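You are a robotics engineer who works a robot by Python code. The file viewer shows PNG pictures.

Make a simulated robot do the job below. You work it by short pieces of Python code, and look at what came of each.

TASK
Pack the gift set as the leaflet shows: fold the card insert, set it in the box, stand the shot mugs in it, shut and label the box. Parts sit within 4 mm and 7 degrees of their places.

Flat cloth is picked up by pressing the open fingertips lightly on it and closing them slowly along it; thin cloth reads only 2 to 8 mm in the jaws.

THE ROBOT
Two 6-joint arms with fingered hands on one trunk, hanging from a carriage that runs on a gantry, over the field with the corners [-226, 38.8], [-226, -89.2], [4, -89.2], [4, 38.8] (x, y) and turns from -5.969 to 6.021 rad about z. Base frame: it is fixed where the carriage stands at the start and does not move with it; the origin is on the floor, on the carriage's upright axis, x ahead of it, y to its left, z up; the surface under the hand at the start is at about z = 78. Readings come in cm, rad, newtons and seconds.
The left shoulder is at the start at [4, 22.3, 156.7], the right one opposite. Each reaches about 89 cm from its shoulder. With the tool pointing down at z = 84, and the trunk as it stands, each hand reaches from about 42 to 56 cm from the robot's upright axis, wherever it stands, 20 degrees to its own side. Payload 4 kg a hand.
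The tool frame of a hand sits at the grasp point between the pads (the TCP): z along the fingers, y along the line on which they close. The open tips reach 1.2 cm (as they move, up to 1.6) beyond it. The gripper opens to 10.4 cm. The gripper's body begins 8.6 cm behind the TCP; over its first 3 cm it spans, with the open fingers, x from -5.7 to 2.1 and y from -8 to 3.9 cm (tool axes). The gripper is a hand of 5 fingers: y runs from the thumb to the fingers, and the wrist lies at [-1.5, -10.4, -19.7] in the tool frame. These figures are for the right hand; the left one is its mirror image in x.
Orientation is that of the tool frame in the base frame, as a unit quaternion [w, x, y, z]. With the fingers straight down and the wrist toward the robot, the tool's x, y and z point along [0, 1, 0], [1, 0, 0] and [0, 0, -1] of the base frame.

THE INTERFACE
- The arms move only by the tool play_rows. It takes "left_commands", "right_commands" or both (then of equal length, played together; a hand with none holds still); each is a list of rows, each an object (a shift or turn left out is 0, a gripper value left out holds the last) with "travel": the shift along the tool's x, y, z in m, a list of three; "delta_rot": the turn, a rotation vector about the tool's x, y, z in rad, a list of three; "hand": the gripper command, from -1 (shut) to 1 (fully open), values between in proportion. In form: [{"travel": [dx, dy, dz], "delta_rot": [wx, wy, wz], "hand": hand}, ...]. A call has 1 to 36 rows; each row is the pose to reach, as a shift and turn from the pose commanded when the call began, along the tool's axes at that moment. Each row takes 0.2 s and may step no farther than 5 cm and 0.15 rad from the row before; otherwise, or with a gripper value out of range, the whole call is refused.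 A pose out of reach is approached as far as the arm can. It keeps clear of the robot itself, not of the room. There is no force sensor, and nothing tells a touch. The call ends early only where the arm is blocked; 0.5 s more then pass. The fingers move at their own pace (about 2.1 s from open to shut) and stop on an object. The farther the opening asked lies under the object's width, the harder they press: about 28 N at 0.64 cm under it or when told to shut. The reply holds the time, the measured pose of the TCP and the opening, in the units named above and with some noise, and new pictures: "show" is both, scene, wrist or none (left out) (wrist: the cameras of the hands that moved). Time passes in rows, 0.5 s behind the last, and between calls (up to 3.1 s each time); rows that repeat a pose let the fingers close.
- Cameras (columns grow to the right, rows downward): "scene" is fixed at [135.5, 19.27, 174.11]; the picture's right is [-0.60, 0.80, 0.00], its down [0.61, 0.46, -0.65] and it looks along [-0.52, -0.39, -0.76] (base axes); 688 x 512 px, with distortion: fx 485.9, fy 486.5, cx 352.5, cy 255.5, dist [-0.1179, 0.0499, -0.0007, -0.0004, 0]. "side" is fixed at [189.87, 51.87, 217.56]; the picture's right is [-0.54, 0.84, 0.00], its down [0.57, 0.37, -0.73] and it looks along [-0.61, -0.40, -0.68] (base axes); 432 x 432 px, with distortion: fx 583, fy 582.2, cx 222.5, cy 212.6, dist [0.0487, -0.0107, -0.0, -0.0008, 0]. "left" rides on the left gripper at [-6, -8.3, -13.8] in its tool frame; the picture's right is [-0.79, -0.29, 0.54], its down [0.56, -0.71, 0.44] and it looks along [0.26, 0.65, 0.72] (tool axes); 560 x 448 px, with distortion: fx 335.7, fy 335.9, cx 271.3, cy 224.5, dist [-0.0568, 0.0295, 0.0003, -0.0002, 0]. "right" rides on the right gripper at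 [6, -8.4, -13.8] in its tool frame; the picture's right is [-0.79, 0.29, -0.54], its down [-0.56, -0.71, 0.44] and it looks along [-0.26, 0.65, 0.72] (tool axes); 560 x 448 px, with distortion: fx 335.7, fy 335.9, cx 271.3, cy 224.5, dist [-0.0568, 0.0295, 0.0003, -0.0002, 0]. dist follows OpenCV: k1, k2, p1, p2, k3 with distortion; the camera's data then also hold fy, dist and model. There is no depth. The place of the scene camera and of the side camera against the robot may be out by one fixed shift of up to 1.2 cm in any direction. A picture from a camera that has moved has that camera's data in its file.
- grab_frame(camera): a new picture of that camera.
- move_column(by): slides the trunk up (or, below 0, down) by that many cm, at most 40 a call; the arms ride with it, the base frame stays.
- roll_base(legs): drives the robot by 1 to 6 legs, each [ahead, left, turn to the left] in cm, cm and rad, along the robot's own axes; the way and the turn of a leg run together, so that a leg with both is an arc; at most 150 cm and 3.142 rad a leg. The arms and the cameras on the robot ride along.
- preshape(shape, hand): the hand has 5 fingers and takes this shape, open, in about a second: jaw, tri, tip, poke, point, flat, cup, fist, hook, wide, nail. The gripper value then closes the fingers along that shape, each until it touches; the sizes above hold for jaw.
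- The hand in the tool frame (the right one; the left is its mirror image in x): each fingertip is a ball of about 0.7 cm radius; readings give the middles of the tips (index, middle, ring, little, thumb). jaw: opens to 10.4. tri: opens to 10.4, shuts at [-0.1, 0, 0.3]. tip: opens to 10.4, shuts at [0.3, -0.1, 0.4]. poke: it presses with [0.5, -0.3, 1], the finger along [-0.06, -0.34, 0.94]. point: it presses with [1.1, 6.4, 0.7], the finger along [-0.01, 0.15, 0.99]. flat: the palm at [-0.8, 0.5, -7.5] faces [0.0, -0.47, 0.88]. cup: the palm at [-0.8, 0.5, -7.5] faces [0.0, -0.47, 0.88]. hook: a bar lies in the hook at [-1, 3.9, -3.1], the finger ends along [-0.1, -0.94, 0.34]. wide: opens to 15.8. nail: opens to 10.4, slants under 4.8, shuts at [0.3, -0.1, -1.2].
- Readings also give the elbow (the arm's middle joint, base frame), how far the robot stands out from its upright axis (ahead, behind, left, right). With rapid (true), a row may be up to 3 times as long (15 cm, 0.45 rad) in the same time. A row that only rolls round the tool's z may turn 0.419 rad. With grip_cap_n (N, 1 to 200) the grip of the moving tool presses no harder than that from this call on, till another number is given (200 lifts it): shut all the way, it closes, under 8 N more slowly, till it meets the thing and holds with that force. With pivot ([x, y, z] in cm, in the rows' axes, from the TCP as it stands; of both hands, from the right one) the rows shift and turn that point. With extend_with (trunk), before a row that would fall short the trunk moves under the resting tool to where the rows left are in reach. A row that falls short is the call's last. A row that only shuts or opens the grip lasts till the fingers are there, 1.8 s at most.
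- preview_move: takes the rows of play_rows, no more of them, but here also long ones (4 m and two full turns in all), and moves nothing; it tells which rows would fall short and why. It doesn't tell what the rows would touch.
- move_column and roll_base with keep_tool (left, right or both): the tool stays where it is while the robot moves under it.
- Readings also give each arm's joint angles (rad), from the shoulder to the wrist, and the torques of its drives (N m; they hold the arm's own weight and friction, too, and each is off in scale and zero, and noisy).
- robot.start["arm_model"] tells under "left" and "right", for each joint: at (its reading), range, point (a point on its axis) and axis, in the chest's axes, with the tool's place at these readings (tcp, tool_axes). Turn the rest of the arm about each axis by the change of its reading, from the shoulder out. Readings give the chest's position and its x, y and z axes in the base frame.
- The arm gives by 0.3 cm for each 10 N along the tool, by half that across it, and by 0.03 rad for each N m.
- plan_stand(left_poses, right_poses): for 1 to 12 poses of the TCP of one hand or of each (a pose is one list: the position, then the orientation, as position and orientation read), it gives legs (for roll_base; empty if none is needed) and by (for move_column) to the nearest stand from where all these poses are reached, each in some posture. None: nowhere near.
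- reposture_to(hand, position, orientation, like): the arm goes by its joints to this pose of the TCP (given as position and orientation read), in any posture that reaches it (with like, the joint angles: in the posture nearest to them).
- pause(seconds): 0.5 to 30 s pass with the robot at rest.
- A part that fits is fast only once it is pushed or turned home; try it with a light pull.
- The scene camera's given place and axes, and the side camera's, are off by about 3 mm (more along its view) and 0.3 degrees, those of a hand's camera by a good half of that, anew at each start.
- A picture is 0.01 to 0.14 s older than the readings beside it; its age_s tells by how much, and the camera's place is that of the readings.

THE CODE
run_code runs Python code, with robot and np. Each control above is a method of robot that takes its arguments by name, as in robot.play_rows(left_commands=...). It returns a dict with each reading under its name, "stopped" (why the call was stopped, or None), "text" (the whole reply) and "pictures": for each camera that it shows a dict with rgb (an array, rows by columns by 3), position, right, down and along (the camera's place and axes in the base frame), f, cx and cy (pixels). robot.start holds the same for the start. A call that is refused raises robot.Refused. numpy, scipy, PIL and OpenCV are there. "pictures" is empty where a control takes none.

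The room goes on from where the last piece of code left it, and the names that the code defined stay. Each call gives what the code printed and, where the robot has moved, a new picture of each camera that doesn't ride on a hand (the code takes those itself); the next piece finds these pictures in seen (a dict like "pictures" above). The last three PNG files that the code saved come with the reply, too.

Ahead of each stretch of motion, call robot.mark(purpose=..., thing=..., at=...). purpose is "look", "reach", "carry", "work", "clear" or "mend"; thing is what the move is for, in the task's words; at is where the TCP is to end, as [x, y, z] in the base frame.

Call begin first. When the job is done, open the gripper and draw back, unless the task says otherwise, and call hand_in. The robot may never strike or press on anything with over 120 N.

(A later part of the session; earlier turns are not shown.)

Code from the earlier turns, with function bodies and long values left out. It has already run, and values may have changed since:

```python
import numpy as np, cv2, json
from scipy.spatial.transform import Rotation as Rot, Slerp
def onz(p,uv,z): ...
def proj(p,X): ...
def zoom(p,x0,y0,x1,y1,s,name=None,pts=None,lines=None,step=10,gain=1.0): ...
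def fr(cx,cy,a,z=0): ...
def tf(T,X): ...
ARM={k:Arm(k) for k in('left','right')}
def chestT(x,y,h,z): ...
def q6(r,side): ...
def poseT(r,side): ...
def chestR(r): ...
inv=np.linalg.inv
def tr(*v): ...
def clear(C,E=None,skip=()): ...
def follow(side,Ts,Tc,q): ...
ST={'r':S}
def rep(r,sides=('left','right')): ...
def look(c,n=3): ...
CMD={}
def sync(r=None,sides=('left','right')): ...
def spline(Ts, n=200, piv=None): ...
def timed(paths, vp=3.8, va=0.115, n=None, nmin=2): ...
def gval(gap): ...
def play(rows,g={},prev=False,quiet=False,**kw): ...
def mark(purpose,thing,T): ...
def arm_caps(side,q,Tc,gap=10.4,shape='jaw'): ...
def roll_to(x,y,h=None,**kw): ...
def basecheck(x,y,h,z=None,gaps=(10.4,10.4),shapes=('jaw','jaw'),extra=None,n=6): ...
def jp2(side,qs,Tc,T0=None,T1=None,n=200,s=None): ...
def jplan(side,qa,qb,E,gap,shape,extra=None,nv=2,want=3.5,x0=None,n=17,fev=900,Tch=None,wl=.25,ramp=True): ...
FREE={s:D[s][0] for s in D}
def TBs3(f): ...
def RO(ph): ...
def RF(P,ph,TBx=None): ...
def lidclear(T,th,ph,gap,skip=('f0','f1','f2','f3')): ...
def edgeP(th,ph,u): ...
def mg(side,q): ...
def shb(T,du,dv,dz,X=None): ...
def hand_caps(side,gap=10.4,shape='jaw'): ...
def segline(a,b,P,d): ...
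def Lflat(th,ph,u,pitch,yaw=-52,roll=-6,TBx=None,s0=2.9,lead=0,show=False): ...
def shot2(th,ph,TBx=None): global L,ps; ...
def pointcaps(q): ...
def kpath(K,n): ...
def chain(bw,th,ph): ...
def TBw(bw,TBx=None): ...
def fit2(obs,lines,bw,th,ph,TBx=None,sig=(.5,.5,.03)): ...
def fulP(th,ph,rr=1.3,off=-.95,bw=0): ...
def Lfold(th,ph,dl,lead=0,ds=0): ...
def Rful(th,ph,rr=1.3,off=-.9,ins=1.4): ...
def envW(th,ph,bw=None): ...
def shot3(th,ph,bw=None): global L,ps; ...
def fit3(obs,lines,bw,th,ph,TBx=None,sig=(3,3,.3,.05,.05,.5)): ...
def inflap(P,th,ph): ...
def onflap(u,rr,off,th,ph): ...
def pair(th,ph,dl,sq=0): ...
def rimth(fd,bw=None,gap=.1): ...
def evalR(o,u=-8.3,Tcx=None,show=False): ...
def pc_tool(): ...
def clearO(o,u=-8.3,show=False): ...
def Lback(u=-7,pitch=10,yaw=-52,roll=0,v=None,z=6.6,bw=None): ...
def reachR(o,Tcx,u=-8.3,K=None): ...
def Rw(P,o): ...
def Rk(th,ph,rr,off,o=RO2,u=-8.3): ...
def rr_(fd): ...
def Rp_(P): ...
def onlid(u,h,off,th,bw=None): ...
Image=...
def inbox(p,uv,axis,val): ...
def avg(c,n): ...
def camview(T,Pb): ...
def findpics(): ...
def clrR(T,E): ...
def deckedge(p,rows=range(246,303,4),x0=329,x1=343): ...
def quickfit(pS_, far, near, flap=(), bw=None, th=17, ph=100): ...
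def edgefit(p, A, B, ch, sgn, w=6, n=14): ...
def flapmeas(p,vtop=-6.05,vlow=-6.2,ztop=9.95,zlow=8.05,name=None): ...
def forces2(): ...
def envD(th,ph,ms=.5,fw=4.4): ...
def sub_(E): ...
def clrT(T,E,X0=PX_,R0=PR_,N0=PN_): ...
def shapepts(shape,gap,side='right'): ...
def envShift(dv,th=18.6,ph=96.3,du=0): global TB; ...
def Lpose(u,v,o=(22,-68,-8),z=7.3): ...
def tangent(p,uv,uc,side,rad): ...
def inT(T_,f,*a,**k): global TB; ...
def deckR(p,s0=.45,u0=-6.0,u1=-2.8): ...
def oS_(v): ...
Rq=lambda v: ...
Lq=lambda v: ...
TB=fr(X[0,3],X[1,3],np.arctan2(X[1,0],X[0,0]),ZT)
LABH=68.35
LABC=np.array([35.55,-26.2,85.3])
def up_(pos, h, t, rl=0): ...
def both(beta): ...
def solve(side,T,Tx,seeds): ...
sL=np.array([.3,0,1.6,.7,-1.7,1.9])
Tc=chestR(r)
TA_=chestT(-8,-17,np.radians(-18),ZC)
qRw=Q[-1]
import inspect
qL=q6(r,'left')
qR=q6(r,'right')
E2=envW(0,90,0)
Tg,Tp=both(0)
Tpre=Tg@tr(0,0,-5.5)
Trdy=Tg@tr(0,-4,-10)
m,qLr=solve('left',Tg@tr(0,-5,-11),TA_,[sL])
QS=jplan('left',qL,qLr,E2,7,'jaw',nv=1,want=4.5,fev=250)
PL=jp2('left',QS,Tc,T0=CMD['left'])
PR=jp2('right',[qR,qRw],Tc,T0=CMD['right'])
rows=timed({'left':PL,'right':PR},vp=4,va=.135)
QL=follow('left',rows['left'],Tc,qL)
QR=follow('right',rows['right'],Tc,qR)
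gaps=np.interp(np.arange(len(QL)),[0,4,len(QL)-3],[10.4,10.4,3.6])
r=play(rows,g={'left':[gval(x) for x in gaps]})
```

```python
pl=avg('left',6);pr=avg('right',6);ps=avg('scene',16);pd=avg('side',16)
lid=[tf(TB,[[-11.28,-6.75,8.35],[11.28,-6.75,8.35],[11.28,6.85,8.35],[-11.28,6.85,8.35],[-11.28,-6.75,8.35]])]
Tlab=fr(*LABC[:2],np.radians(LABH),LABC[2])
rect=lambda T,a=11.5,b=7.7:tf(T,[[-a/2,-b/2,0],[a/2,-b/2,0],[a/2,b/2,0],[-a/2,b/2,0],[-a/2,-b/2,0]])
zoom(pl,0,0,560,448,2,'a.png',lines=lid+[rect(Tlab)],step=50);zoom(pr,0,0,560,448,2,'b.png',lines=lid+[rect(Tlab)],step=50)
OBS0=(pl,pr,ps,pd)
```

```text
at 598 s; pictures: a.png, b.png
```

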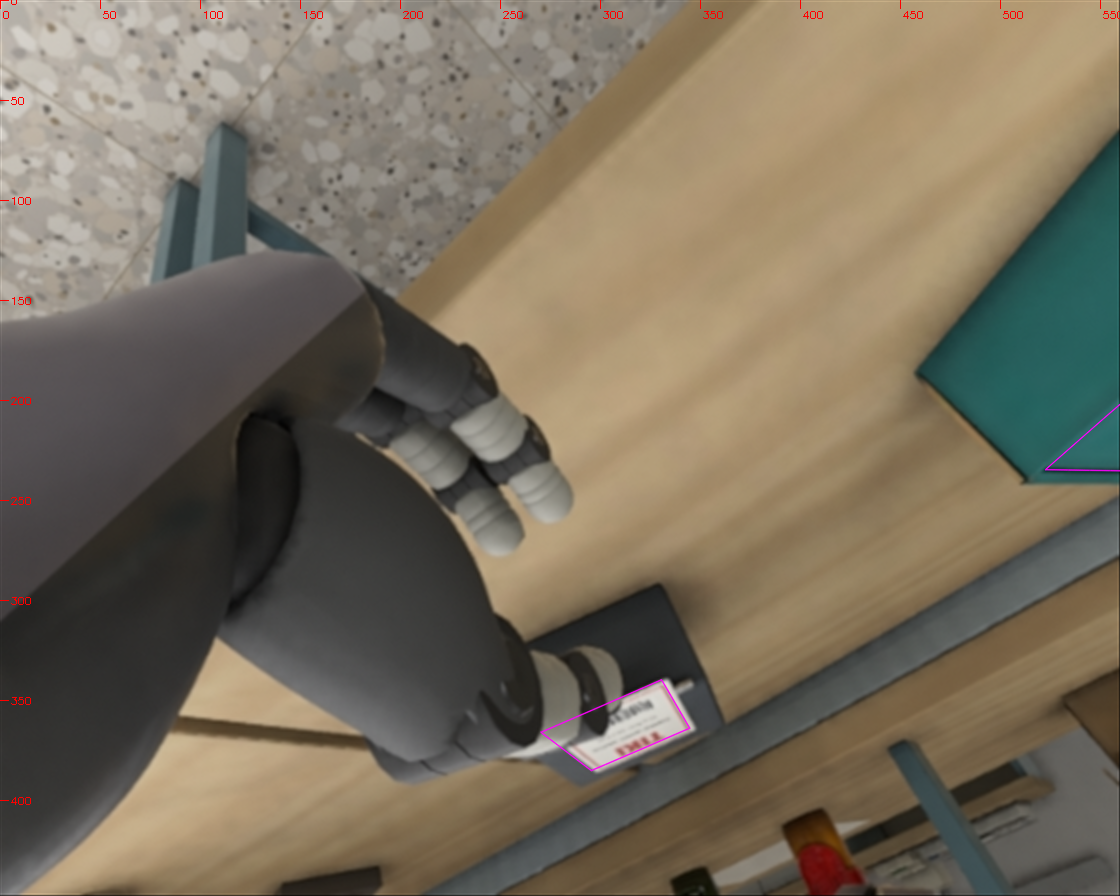

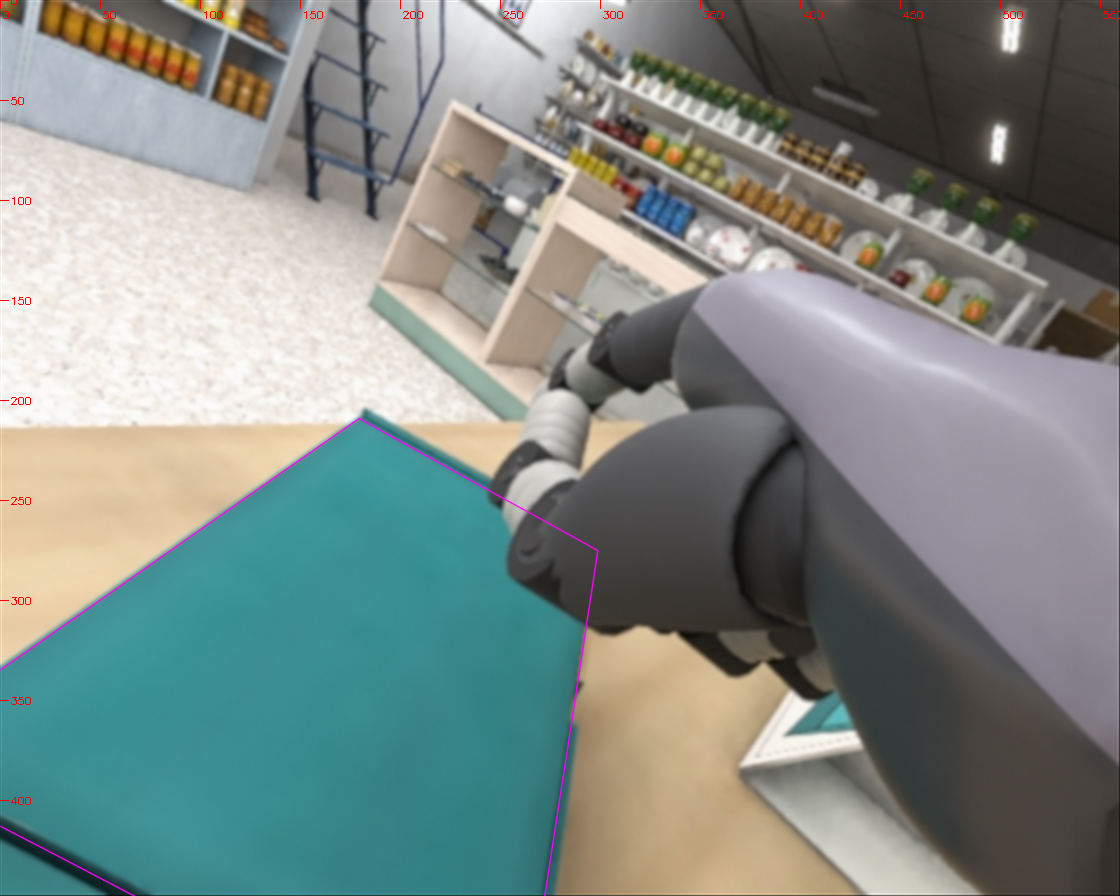

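```python
def arc_to(x,y,h,comp=1.0,**kw):
    C=chestR(ST['r']);h0=np.arctan2(C[1,0],C[0,0]);th=np.radians(h)-h0;d=tf(inv(C),[x,y,0])[:2]
    a=-th/2*comp;d=np.array([[np.cos(a),-np.sin(a)],[np.sin(a),np.cos(a)]])@d
    r=rep(robot.roll_base(legs=[[float(d[0]),float(d[1]),float(th)]],**kw));sync();return r
mark('reach','label',TA_@ARM['left'].fk(qLr))
r=arc_to(-8,-17,-18,comp=.7);Tc=chestR(r);print(r['text'][:300])
pl=avg('left',6);zoom(pl,0,0,560,448,2,'a.png',lines=lid+[rect(Tlab)],step=50);OBS1=pl
```

```text
t 599.5 stopped None base [-8.0, -16.15, -0.314] chest [-8.18, -16.42, 124.78]
left [41.1, -10.47, 90.36] [-0.131, 0.131, 0.695, -0.695] gap 3.75 q [ 0.21  0.51  1.79  1.49 -1.76  1.93]
right [57.57, -43.89, 91.73] [0.06, 0.535, 0.803, 0.257] gap 0.0 q [ 0.68 -0.11  1.23  0.74 -1.09 -0.66]
time: 599.5
left_position: [41.1, -10.47, 90.36]
left_orientation: [-0.131, 0.131, 0.695, -0.695]
left_finger_gap: 3.75
left_shape: jaw
left_fingertips: [[-0.8, 2.43, 0.35], [1.01, 2.57, 0.34], [2.82, 2.59, -0.06], [4.81, 2.67, -1.19], [-0.05, -2.64, 0.33]]
left_joint angles: [0.206, 0.511, 0.0, 1.7
at 599 s; pictures: scene, side, a.png
```

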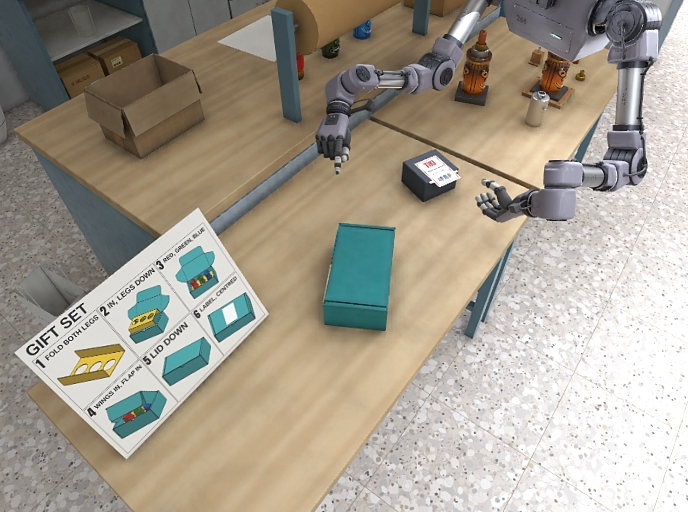

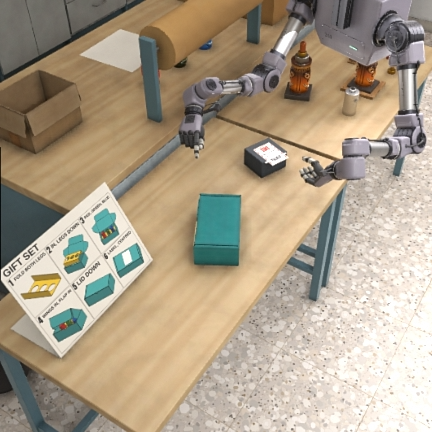

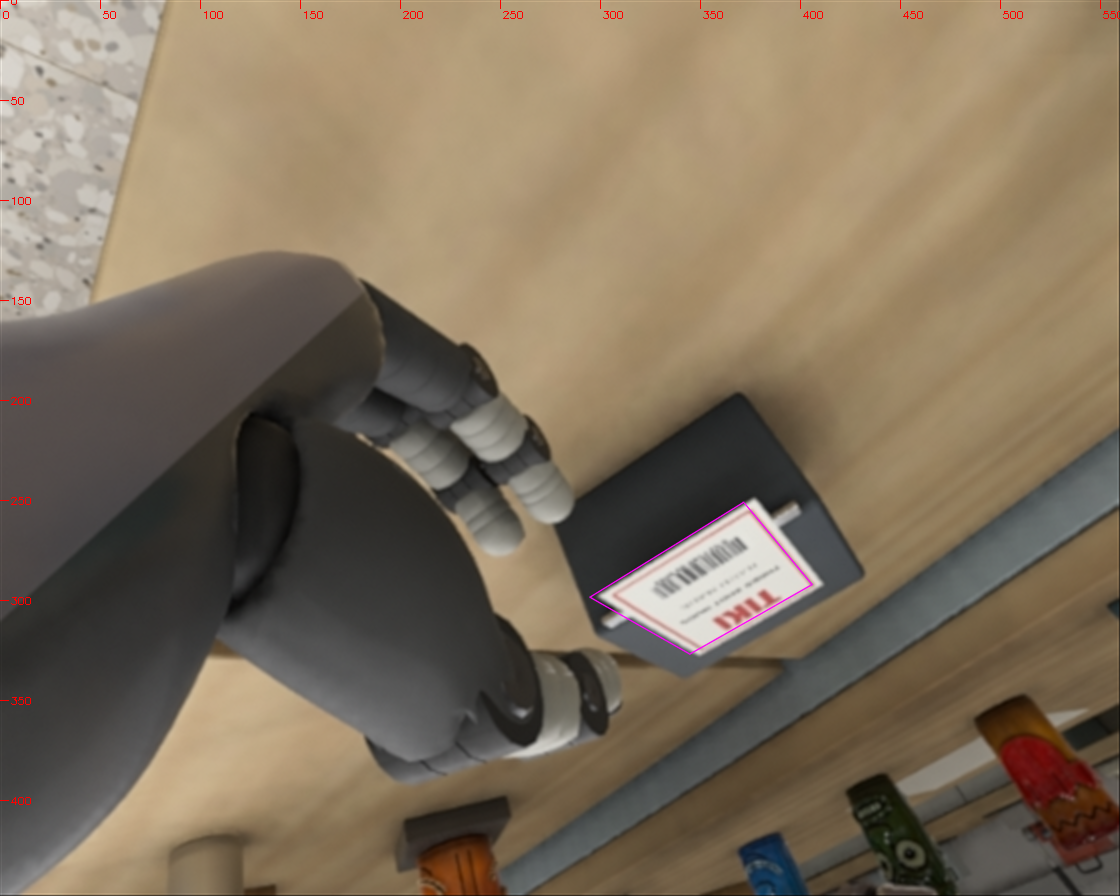

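```python
from scipy.optimize import least_squares
from scipy.ndimage import map_coordinates
def edgeuv(p,U0,U1,ch,sgn,w=5,n=14,t0=.12,t1=.88,first=None):
    # edge points near image segment U0-U1 (array of pts allowed)
    im=p['f32']@np.array(ch,float);U=np.linspace(U0+(U1-U0)*t0,U0+(U1-U0)*t1,n);t=U1-U0;t=t/np.linalg.norm(t);nr=np.array([t[1],-t[0]]);s=np.arange(-w,w+.01,.2);o=[]
    for u in U:
        g=np.mean([map_coordinates(im,(u[None]+s[:,None]*nr+k*t)[:,::-1].T,order=3,prefilter=False) for k in(-1,0,1)],0);d=np.gradient(g)*sgn;i=d.argmax();j=slice(max(0,i-5),i+6);ww=np.maximum(d[j],0)**2;o.append(u+nr*(s[j]*ww).sum()/ww.sum())
    return np.array(o)
def quad(p,C,ch=(1,1,1),w=4,rng=None):
    # bright quad with rough corners C -> edge point sets, refined corners
    C=np.array(C,float);c=C.mean(0);Es=[];Ls=[]
    for i in range(4):
        a,b=C[i],C[(i+1)%4];t=b-a;nr=np.array([t[1],-t[0]]);sg=1 if nr@(c-a)>0 else -1
        t0,t1=(rng or {}).get(i,(.12,.88));E=edgeuv(p,a,b,ch,sg,w,14,t0,t1);Es.append(E)
        m=E.mean(0);d=np.linalg.svd(E-m)[2][0];nn=np.array([d[1],-d[0]]);res=(E-m)@nn;k=np.abs(res)<max(.25,2*np.median(np.abs(res)));m=E[k].mean(0);d=np.linalg.svd(E[k]-m)[2][0];nn=np.array([d[1],-d[0]]);Ls.append(np.r_[nn,-nn@m]);Es[-1]=E[k]
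    K=[np.cross(Ls[i-1],Ls[i]) for i in range(4)];return Es,np.array([k[:2]/k[2] for k in K])
pl=OBS1
Es,K=quad(pl,[[411,291.5],[377,249],[299,297],[349,328]],rng={0:(.05,.6),2:(.4,.95)});print(K.round(1))
im=zoom(pl,280,230,440,345,7,None,step=10)
for e in Es:
    for u in e:cv2.circle(im,(int((u[0]-280)*7),int((u[1]-230)*7)),2,(0,255,0),-1)
for u in K:cv2.circle(im,(int((u[0]-280)*7),int((u[1]-230)*7)),3,(255,0,255),1)
Image.fromarray(im).save('a.png');K1=K
print(proj(pl,rect(Tlab)[:4]).round(1))
ps=avg('scene',24);pd=avg('side',24)
Es,Ks=quad(ps,proj(ps,rect(Tlab)[:4]),w=2.5);print(Ks.round(1),proj(ps,rect(Tlab)[:4]).round(1))
im=zoom(ps,405,145,470,195,16,None,step=10)
for e in Es:
    for u in e:cv2.circle(im,(int((u[0]-405)*16),int((u[1]-145)*16)),2,(0,255,0),-1)
Image.fromarray(im).save('b.png')
```

```text
[[411.9 292.3]
 [377.1 248.8]
 [297.7 298.1]
 [349.6 327.8]]
[[405.8 292. ]
 [371.6 250.9]
 [294.7 298.4]
 [344.7 326.8]]
[[413.6 163.5]
 [438.8 187.1]
 [461.1 177.1]
 [435.1 154.7]] [[413.9 163.4]
 [438.9 186.4]
 [460.7 176.9]
 [435.2 154.8]]
at 599 s; pictures: a.png, b.png
```

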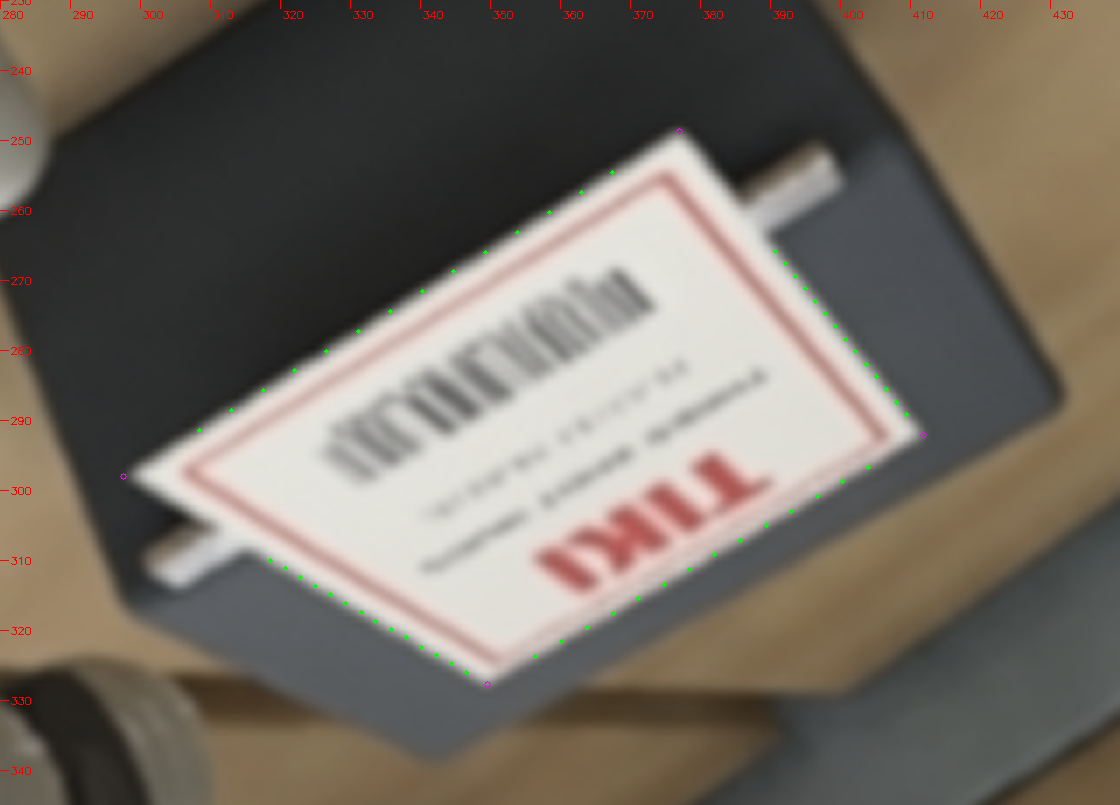

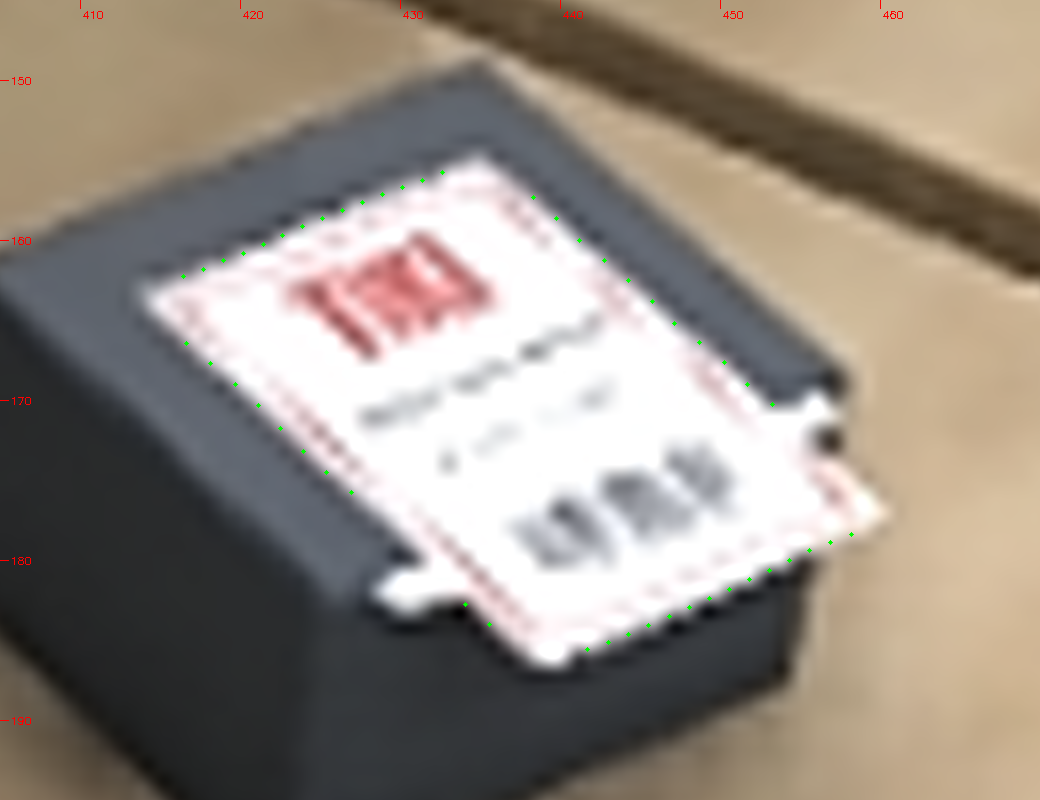

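```python
def labT(x):return fr(x[0],x[1],np.radians(x[3]),x[2])
def fitlab(obs,prior=(11.5,7.7),sp=.3,zfix=None):
    def f(x):
        C=rect(labT(x),x[4],x[5])[:4];o=[]
        for p,K,w in obs:o.append(((proj(p,C)-K)*w).ravel())
        o.append([(x[4]-prior[0])/sp*.3,(x[5]-prior[1])/sp*.3])
        if zfix is not None:o.append([(x[2]-zfix)*100])
        return np.concatenate(o)
    s=least_squares(f,[*LABC,LABH,11.5,7.7]);return s.x,s.fun
for nm,o,kw in(('left',[(OBS1,K1,1)],dict(sp=.01)),('left z',[(OBS1,K1,1)],dict(sp=3,zfix=85.3)),('scene',[(ps,Ks,1)],dict(sp=3,zfix=85.3)),('both',[(OBS1,K1,1),(ps,Ks,1)],dict(sp=3))):
    x,f=fitlab(o,**kw);print(nm,x.round(2),f.round(1))
p0=OBS0[0];zoom(p0,270,320,370,400,10,'a.png',lines=[rect(labT(x),x[4],x[5])],step=10)
```

```text
left [ 36.35 -25.69  85.88  68.74  11.51   7.69] [ 0.1 -0.7  0.4  0.3 -0.   0.5 -0.7 -0.3  0.2 -0.2]
left z [ 35.64 -26.88  85.3   68.55  12.27   7.97] [ 0.1  0.   0.   0.1 -0.  -0.1 -0.  -0.1  0.1  0.   0. ]
scene [ 35.62 -26.17  85.3   68.47  11.66   7.86] [-0.2  0.   0.1 -0.2 -0.   0.1  0.1  0.   0.   0.   0. ]
both [ 36.22 -25.9   85.79  68.55  11.76   7.7 ] [ 0.  -0.1  0.1  0.2  0.   0.1 -0.3 -0.1 -0.2 -0.1  0.5  0.  -0.   0.4 -0.3  0.   0.  -0. ]
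at 599 s; pictures: a.png
```

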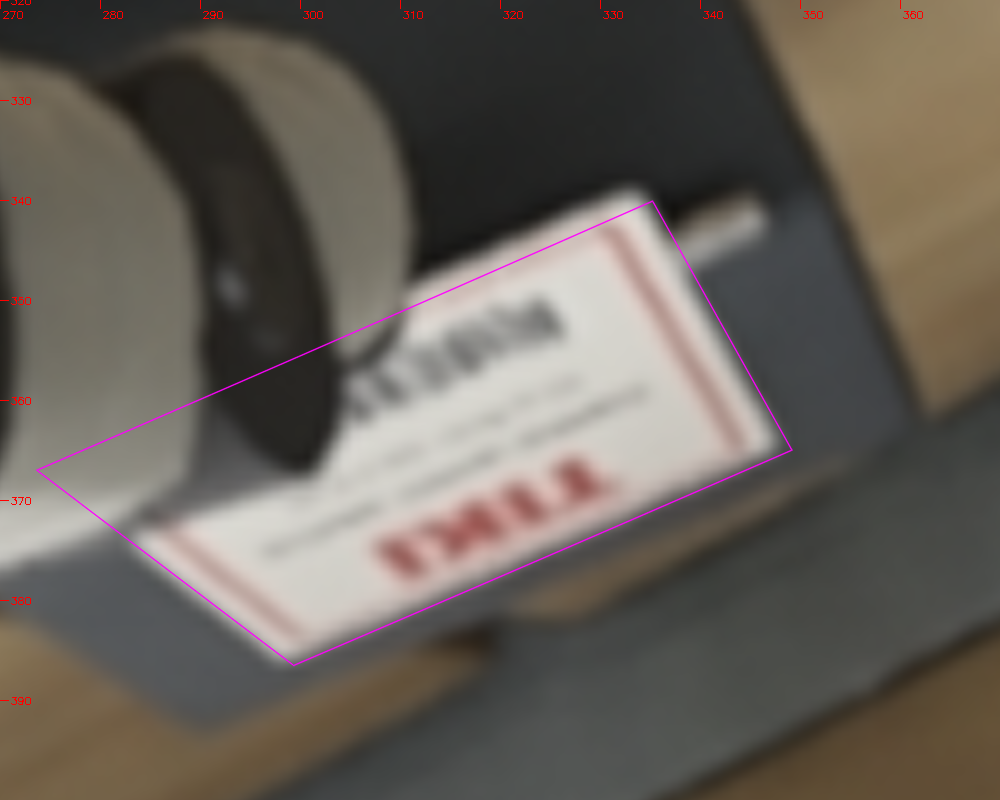

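```python
def avg(c,n):
    P=[look(c,1) for i in range(n)];p=dict(P[-1]);p['f32']=np.mean([q['rgb'].astype(float) for q in P],0);p['rgb']=np.clip(p['f32']+.5,0,255).astype(np.uint8)
    p['position']=np.mean([q['position'] for q in P],0);R=Rot.from_matrix([np.c_[q['right'],q['down'],q['along']] for q in P]).mean().as_matrix()
    p['right'],p['down'],p['along']=R.T;return p
print(OBS1.keys())
p1=avg('left',12);print(np.array(p1['position'])-OBS1['position'],np.array(p1['along'])-OBS1['along'])
Es,K1=quad(p1,K1,rng={0:(.05,.6),2:(.4,.95)});OBS1=p1
x,f=fitlab([(OBS1,K1,1),(ps,Ks,1)],sp=3);print(x.round(2),f.round(1))
LABC=np.array([36.0,-26.05,85.6]);LABH=68.55;LL=11.7;Tlab=fr(*LABC[:2],np.radians(LABH),LABC[2]);PG=tf(Tlab,[LL/2-.65,0,0])
Tg=up_(PG,LABH-180,0);Tpre=Tg@tr(0,0,-4)
P=spline([CMD['left'],Tg@tr(0,-1.2,-7),Tpre]);rows=timed({'left':P},vp=2.5);QL=follow('left',rows['left']+[Tg],Tc,q6(ST['r'],'left'))
print(len(rows['left']),QL[-2:].round(2),[clear(arm_caps('left',q,Tc,3.6,'jaw'),E2)[0] for q in QL])
```

```text
dict_keys(['position', 'right', 'down', 'along', 'f', 'cx', 'cy', 'fy', 'dist', 'model', 'age_s', 'rgb', 'f32'])
[-0. -0.  0.] [ 0.  0. -0.]
[ 36.22 -25.9   85.79  68.54  11.76   7.7 ] [ 0.  -0.1  0.2  0.2  0.   0.1 -0.2 -0.1 -0.2 -0.1  0.4  0.  -0.   0.4 -0.3  0.   0.  -0. ]
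6 [[ 0.2   0.24  1.75  1.21 -1.8   1.86]
 [ 0.19  0.11  1.78  1.09 -1.83  1.87]] [(6.8, 'f1', 'table'), (5.6, 'f1', 'table'), (4.3, 'f1', 'table'), (3.3, 'f1', 'table'), (2.7, 'f1', 'table'), (2.4, 'f1', 'printer'), (-1.6, 'f1', 'printer')]
at 599 s; pictures: none, as the robot has not moved
```

```python
mark('reach','label',Tpre)
r=play(rows);print('reach' in r['text'])
p2=avg('left',8);zoom(p2,0,0,560,448,2,'a.png',lines=[rect(labT(x),x[4],x[5])],step=50)
```

```text
t 601.0 stopped None base [-8.05, -16.14, -0.314] chest [-8.19, -16.4, 124.78]
left [39.46, -17.4, 85.7] [-0.131, 0.13, 0.695, -0.695] gap 3.75 q [ 0.2   0.24  1.75  1.22 -1.8   1.86]
left meas-cmd [0.1  0.09 0.1 ] [0.02 0.08 0.18]
False
at 601 s; pictures: scene, side, a.png
```

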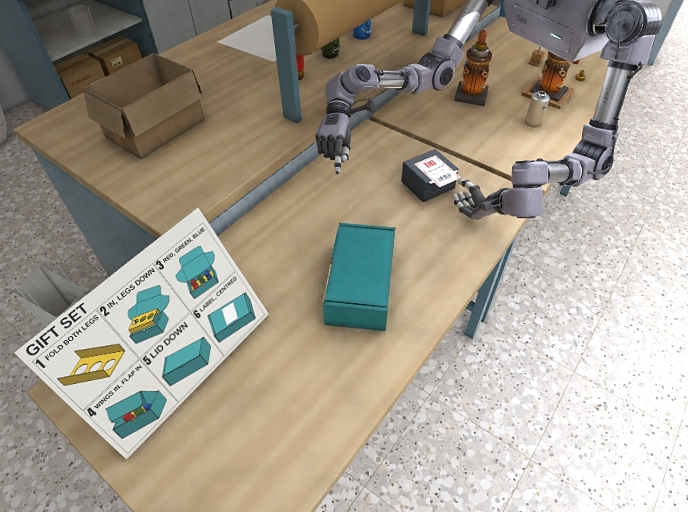

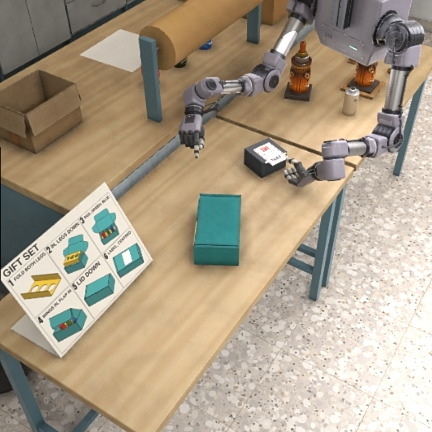

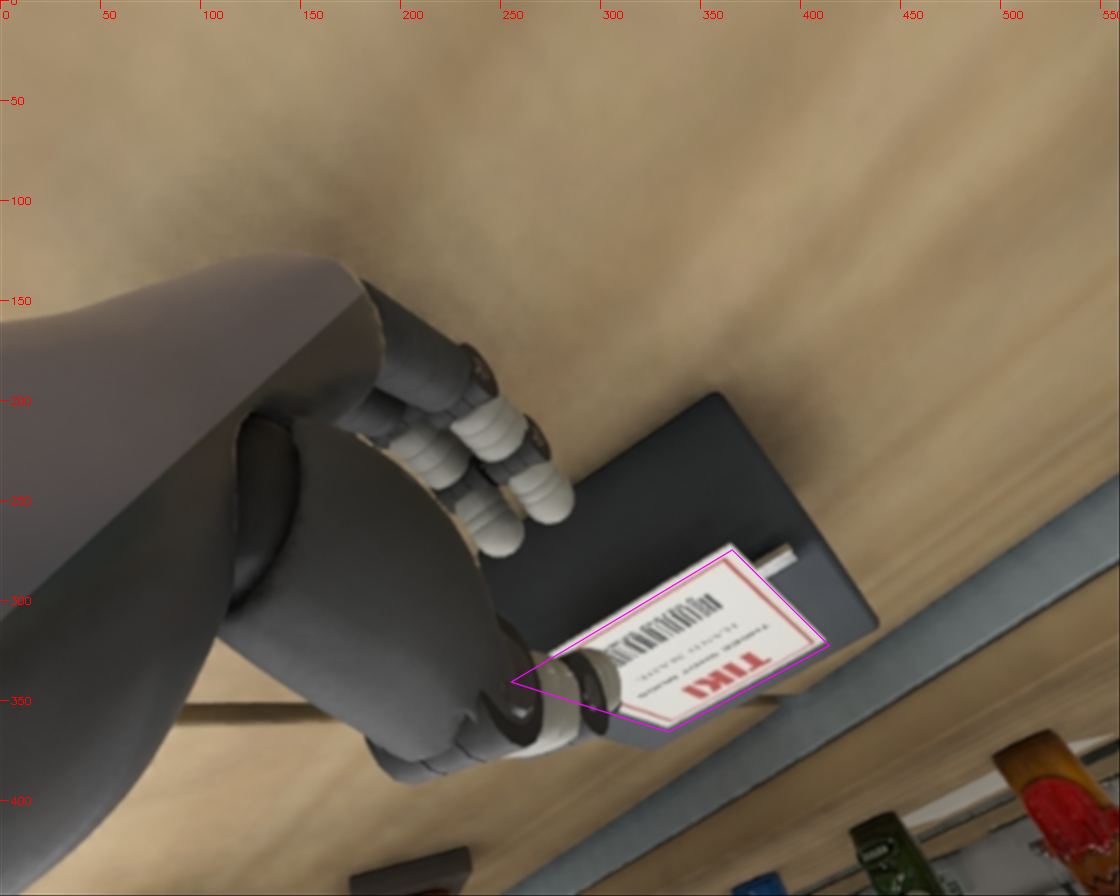

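```python
K2=np.array([[413,321.5],[365,271.5],[255,339],[333,364]])
for i in range(2):Es,K2=quad(p2,K2,rng={0:(.05,.6),1:(.05,.6),2:(.72,.96)},w=3)
print(K2.round(1))
im=zoom(p2,245,255,445,385,6,None,step=10)
for e in Es:
    for u in e:cv2.circle(im,(int((u[0]-245)*6),int((u[1]-255)*6)),2,(0,255,0),-1)
Image.fromarray(im).save('a.png')
W2=np.array([1,1,.2,1])[:,None]
K0=np.array([[347.5,365],[333.5,338.5],[272,366],[298.5,386]])
for i in range(2):E0,K0=quad(p0,K0,rng={0:(.1,.55),1:(.05,.3),2:(.5,.92)},w=2.5)
print(K0.round(1));W0=np.array([1,1,.05,1])[:,None]
for nm,o in(('1+2',[(OBS1,K1,1),(p2,K2,W2)]),('0+1+2',[(OBS1,K1,1),(p2,K2,W2),(p0,K0,W0)]),('all',[(OBS1,K1,1),(p2,K2,W2),(p0,K0,W0),(ps,Ks,1)])):
    x,f=fitlab(o,sp=3);print(nm,x.round(2),f.round(1));print('  in tool',tf(inv(poseT(ST['r'],'left')),tf(labT(x),[[x[4]/2,0,0]])).round(2))
```

```text
[[413.6 320.3]
 [364.4 271.6]
 [255.4 338.2]
 [334.2 363.7]]
[[348.1 364.7]
 [333.3 338.7]
 [271.9 366.1]
 [298.3 386.3]]
1+2 [ 35.51 -27.04  85.16  68.59  12.4    8.03] [-0.3 -0.2 -0.7 -0.4 -0.8 -0.4 -0.4 -0.3  0.2  0.3  0.9  0.8  0.3 -0.1  0.5 -0.3  0.1  0. ]
  in tool [[0.17 0.54 4.21]]
0+1+2 [ 35.58 -26.92  85.23  68.56  12.37   7.99] [-0.3 -0.1 -0.8 -0.3 -0.8 -0.4 -0.3 -0.2  0.2  0.7  0.7  1.1  0.2 -0.   0.5 -0.   0.2 -0.8  0.6 -0.5 -0.  -0.  -0.1 -0.7  0.1  0. ]
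  in tool [[0.14 0.47 4.09]]
all [ 36.06 -26.15  85.57  68.65  11.92   7.77] [-0.5 -0.8 -0.8 -0.7 -0.7 -0.8 -0.5 -0.8  0.1  0.9  0.3  1.5 -0.1  0.2 -0.3  0.6  0.6 -0.6  1.2  0.2  0.  -0.   0.5 -0.6 -1.  -0.2 -0.   0.2 -0.4
  0.5 -1.  -0.1  0.   0. ]
  in tool [[-0.01  0.13  3.43]]
at 601 s; pictures: a.png
```

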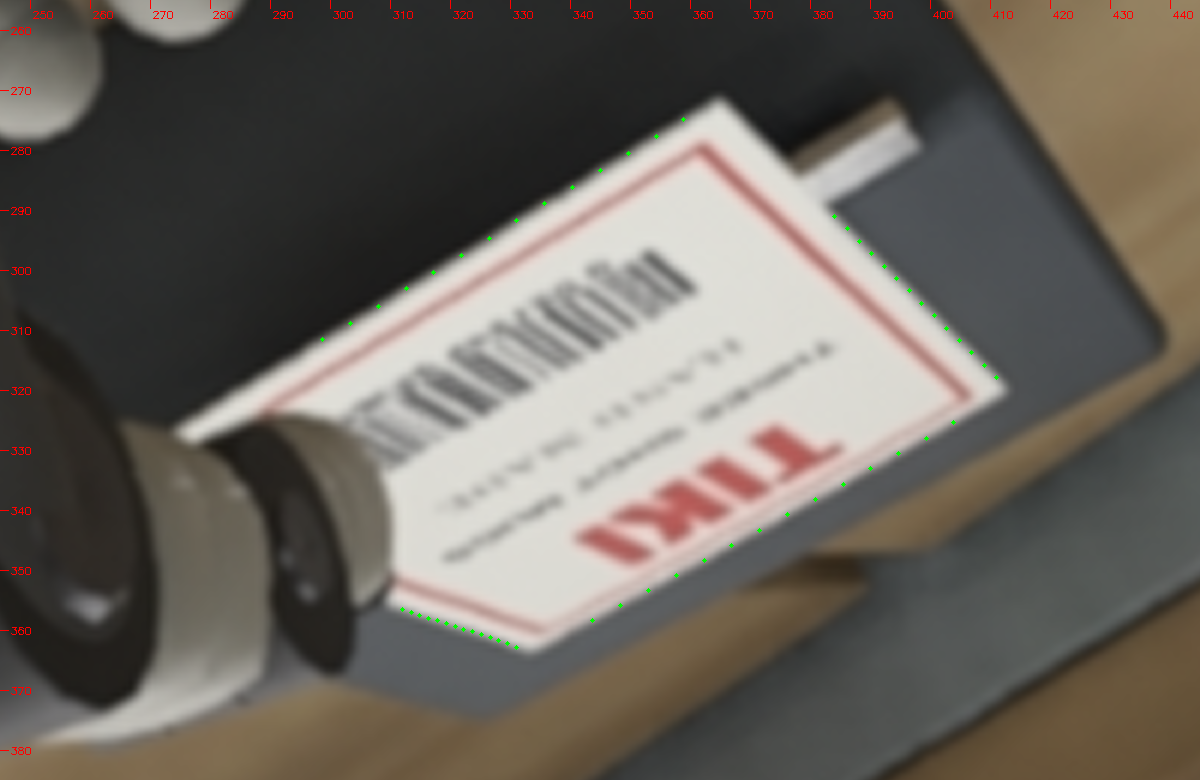

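```python
ps=avg('scene',24);pd=avg('side',24);r=ST['r'];TL=poseT(r,'left');tips=tf(TL,np.array(r['left_fingertips']))
def circ(im,p,P,rad,x0,y0,s,col=(255,0,255)):
    for X in P:
        u=proj(p,X[None])[0];d=(X-p['position'])@p['along'];cv2.circle(im,(int((u[0]-x0)*s*16),int((u[1]-y0)*s*16)),int(rad*p['f']/d*s*16),col,1,cv2.LINE_AA,4)
im=zoom(ps,420,150,510,230,12,None,lines=[rect(labT(x),x[4],x[5])]);circ(im,ps,tips,.7,420,150,12);Image.fromarray(im).save('a.png')
im=zoom(pd,250,130,320,195,14,None,lines=[rect(labT(x),x[4],x[5])]);circ(im,pd,tips,.7,250,130,14);Image.fromarray(im).save('b.png')
im=zoom(p2,200,180,450,390,4,None);circ(im,p2,tips,.7,200,180,4);Image.fromarray(im).save('c.png')
```

```text
at 601 s; pictures: a.png, b.png, c.png
```

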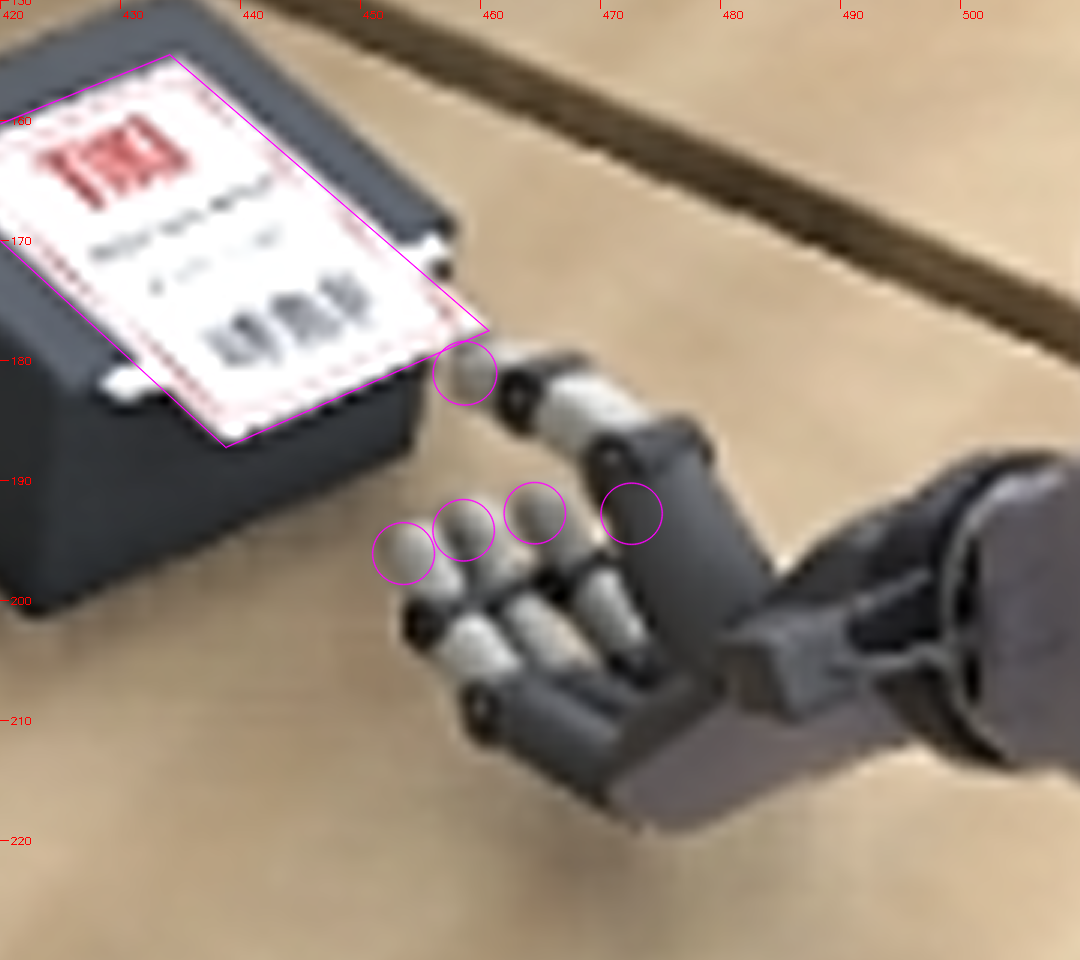

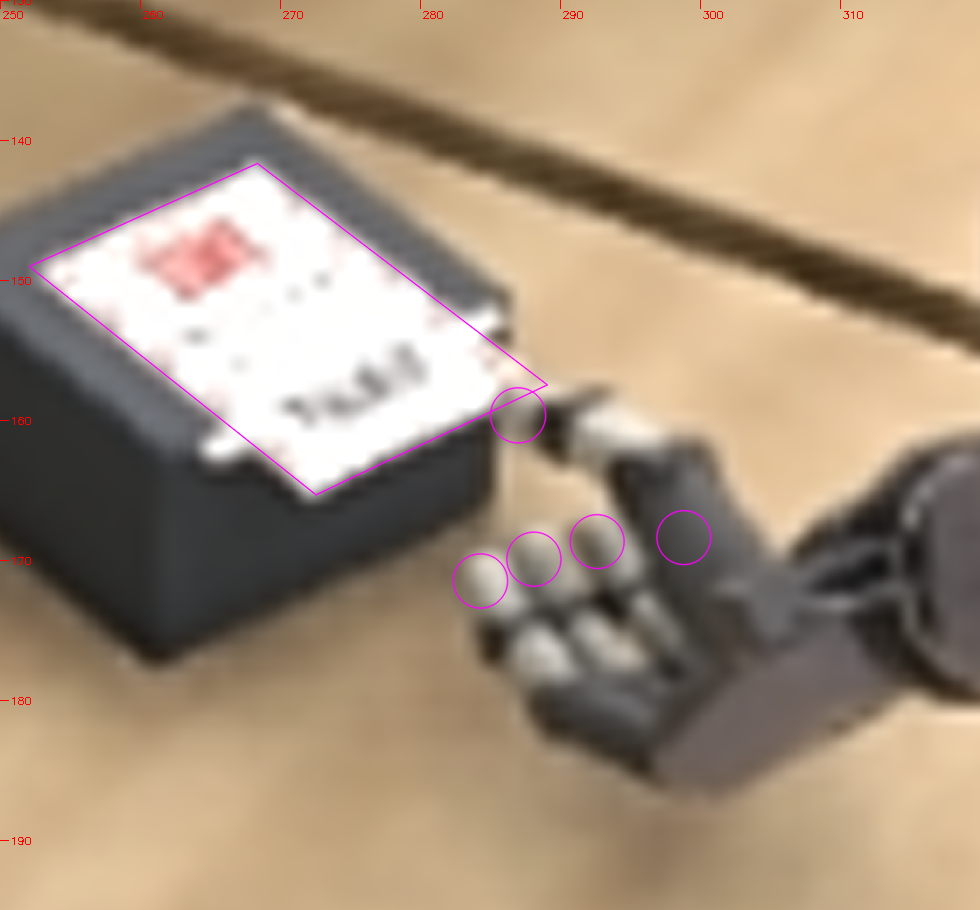

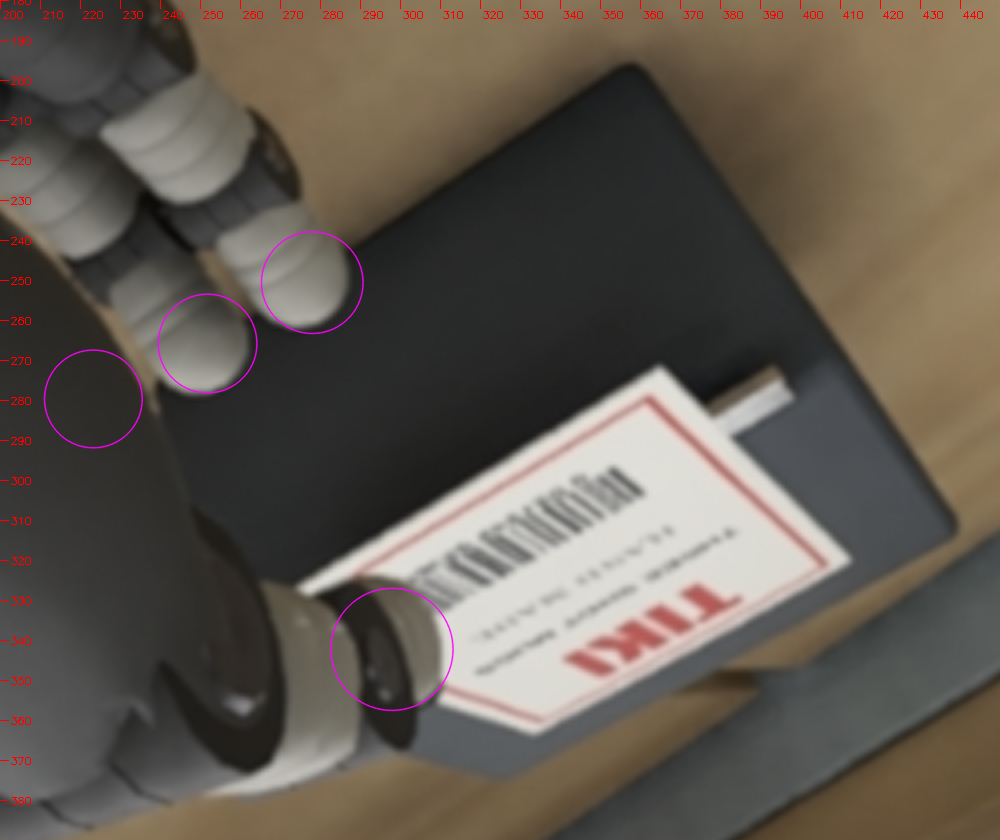

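```python
def bias(p,b):
    p=dict(p);R=np.c_[p['right'],p['down'],p['along']];p['position']=np.array(p['position'])+R@b[:3];R=R@Rot.from_rotvec(b[3:6]).as_matrix();p['right'],p['down'],p['along']=R.T;return p
Es,Ks=quad(ps,Ks,w=2.5)
def grow(K,d):
    c=K.mean(0);Ls=[]
    for i in range(4):
        a,b=K[i],K[(i+1)%4];t=(b-a)/np.linalg.norm(b-a);n=np.array([t[1],-t[0]]);n*=np.sign(n@(a-c));Ls.append(np.r_[n,-n@a-d])
    return np.array([(lambda k:k[:2]/k[2])(np.cross(Ls[i-1],Ls[i])) for i in range(4)])
TIPUV=np.array([[275.7,250.3],[250.2,266.4]])
def f(z):
    x=z[:6];b=z[6:12];C=rect(labT(x),x[4],x[5])[:4];o=[]
    for k,(p,K,w) in enumerate([(OBS1,K1,1),(p2,K2,W2),(p0,K0,W0)]):
        pp=bias(p,b);pp['position']=pp['position']+z[17+3*k:20+3*k];o.append(((grow(proj(pp,C),z[12])-K)*w).ravel()/.3)
    o.append((proj(bias(p2,b),tips[:2])-TIPUV).ravel()/.7)
    pq=dict(ps);pq['position']=np.array(ps['position'])+z[14:17];o.append((grow(proj(pq,C),z[13])-Ks).ravel()/.2)
    o+=[b[:3]/.15,b[3:]/.003,[(z[12]-.3)/.25,(z[13]-.3)/.15],z[14:17]/.1,z[17:]/.04]
    return np.concatenate(o)
s=least_squares(f,np.r_[x,np.zeros(20)]);z=s.x;print(z[:6].round(2),z[6:9].round(2),np.degrees(z[9:12]).round(2),z[12:].round(2),s.cost);print(s.fun.round(1))
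cov=np.linalg.inv(s.jac.T@s.jac);print(np.sqrt(np.diag(cov))[:6].round(2))
x=z[:6];print('tab in tool',tf(inv(TL),tf(labT(x),[[x[4]/2,0,0]])).round(2))
# peel bar front top edge
pb=bias(p2,z[6:12]);X=onz(pb,np.array([395.5,275.]),x[2]);print(tf(inv(labT(x)),X),x[4]/2)
```

```text
[ 36.21 -26.07  85.6   68.68  11.55   7.58] [0.07 0.06 0.08] [0.14 0.07 0.  ] [ 0.63  0.22  0.13 -0.09 -0.08 -0.01  0.04 -0.08 -0.05  0.01  0.05  0.04 -0.03  0.05] 16.94066832691724
[ 0.1 -0.6 -0.9  0.1  0.2 -0.5 -0.3 -0.2  0.2  0.1  0.5  0.7  0.1 -0.4 -1.3 -0.   0.7 -0.3  0.8  0.8 -0.  -0.   0.   0.   0.8  0.2 -0.3 -0.9 -1.1
 -0.2  1.6 -0.6 -0.3  1.4 -1.3 -0.1  0.5  0.4  0.5  0.8  0.4  0.   1.3 -0.6  1.3 -0.9 -0.8 -0.2  1.  -2.1 -1.3  0.2  1.2  1.  -0.9  1.2]
[0.12 0.13 0.1  0.14 0.09 0.06]
tab in tool [[-0.12  0.1   3.48]]
[ 3.53 -5.07  0.  ] 5.773036220510155
at 601 s; pictures: none, as the robot has not moved
```

```python
BL=z[6:12].copy();XL=x.copy();LL,LW=x[4],x[5];Tlab=labT(x)
Tg=CMD['left']@tr(-.1,.15,4.08)
mark('reach','label',Tg)
rows=timed({'left':spline([CMD['left'],Tg])},n=5);rows['left']+=[Tg]
r=play(rows,g={'left':[gval(a) for a in(3.6,3.2,2.8,2.4,2.0)]+[-1]},grip_cap_n=12);print('reach' in r['text'],r['left_fingertips'])
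p3=bias(avg('left',6),BL);zoom(p3,150,150,450,400,4,'a.png',lines=[rect(Tlab,LL,LW)],step=50)
ps=avg('scene',12);zoom(ps,405,140,495,220,12,'b.png',lines=[rect(Tlab,LL,LW)]);FREE['left']=(q6(r,'left'),r['left_joint torques'])
```

```text
t 603.8 stopped None base [-8.05, -16.14, -0.314] chest [-8.19, -16.41, 124.78]
left [38.17, -21.43, 85.46] [-0.133, 0.131, 0.695, -0.694] gap 0.0 q [ 0.19  0.11  1.77  1.09 -1.83  1.87]
left meas-cmd [ 0.2  -0.11  0.01] [ 0.11  0.14 -0.07]
False [[-0.64, 0.59, 0.43], [0.97, 0.48, 0.55], [2.68, 0.12, 0.06], [4.35, 0.3, -1.21], [0.01, -0.69, 0.27]]
at 604 s; pictures: scene, side, a.png, b.png
```

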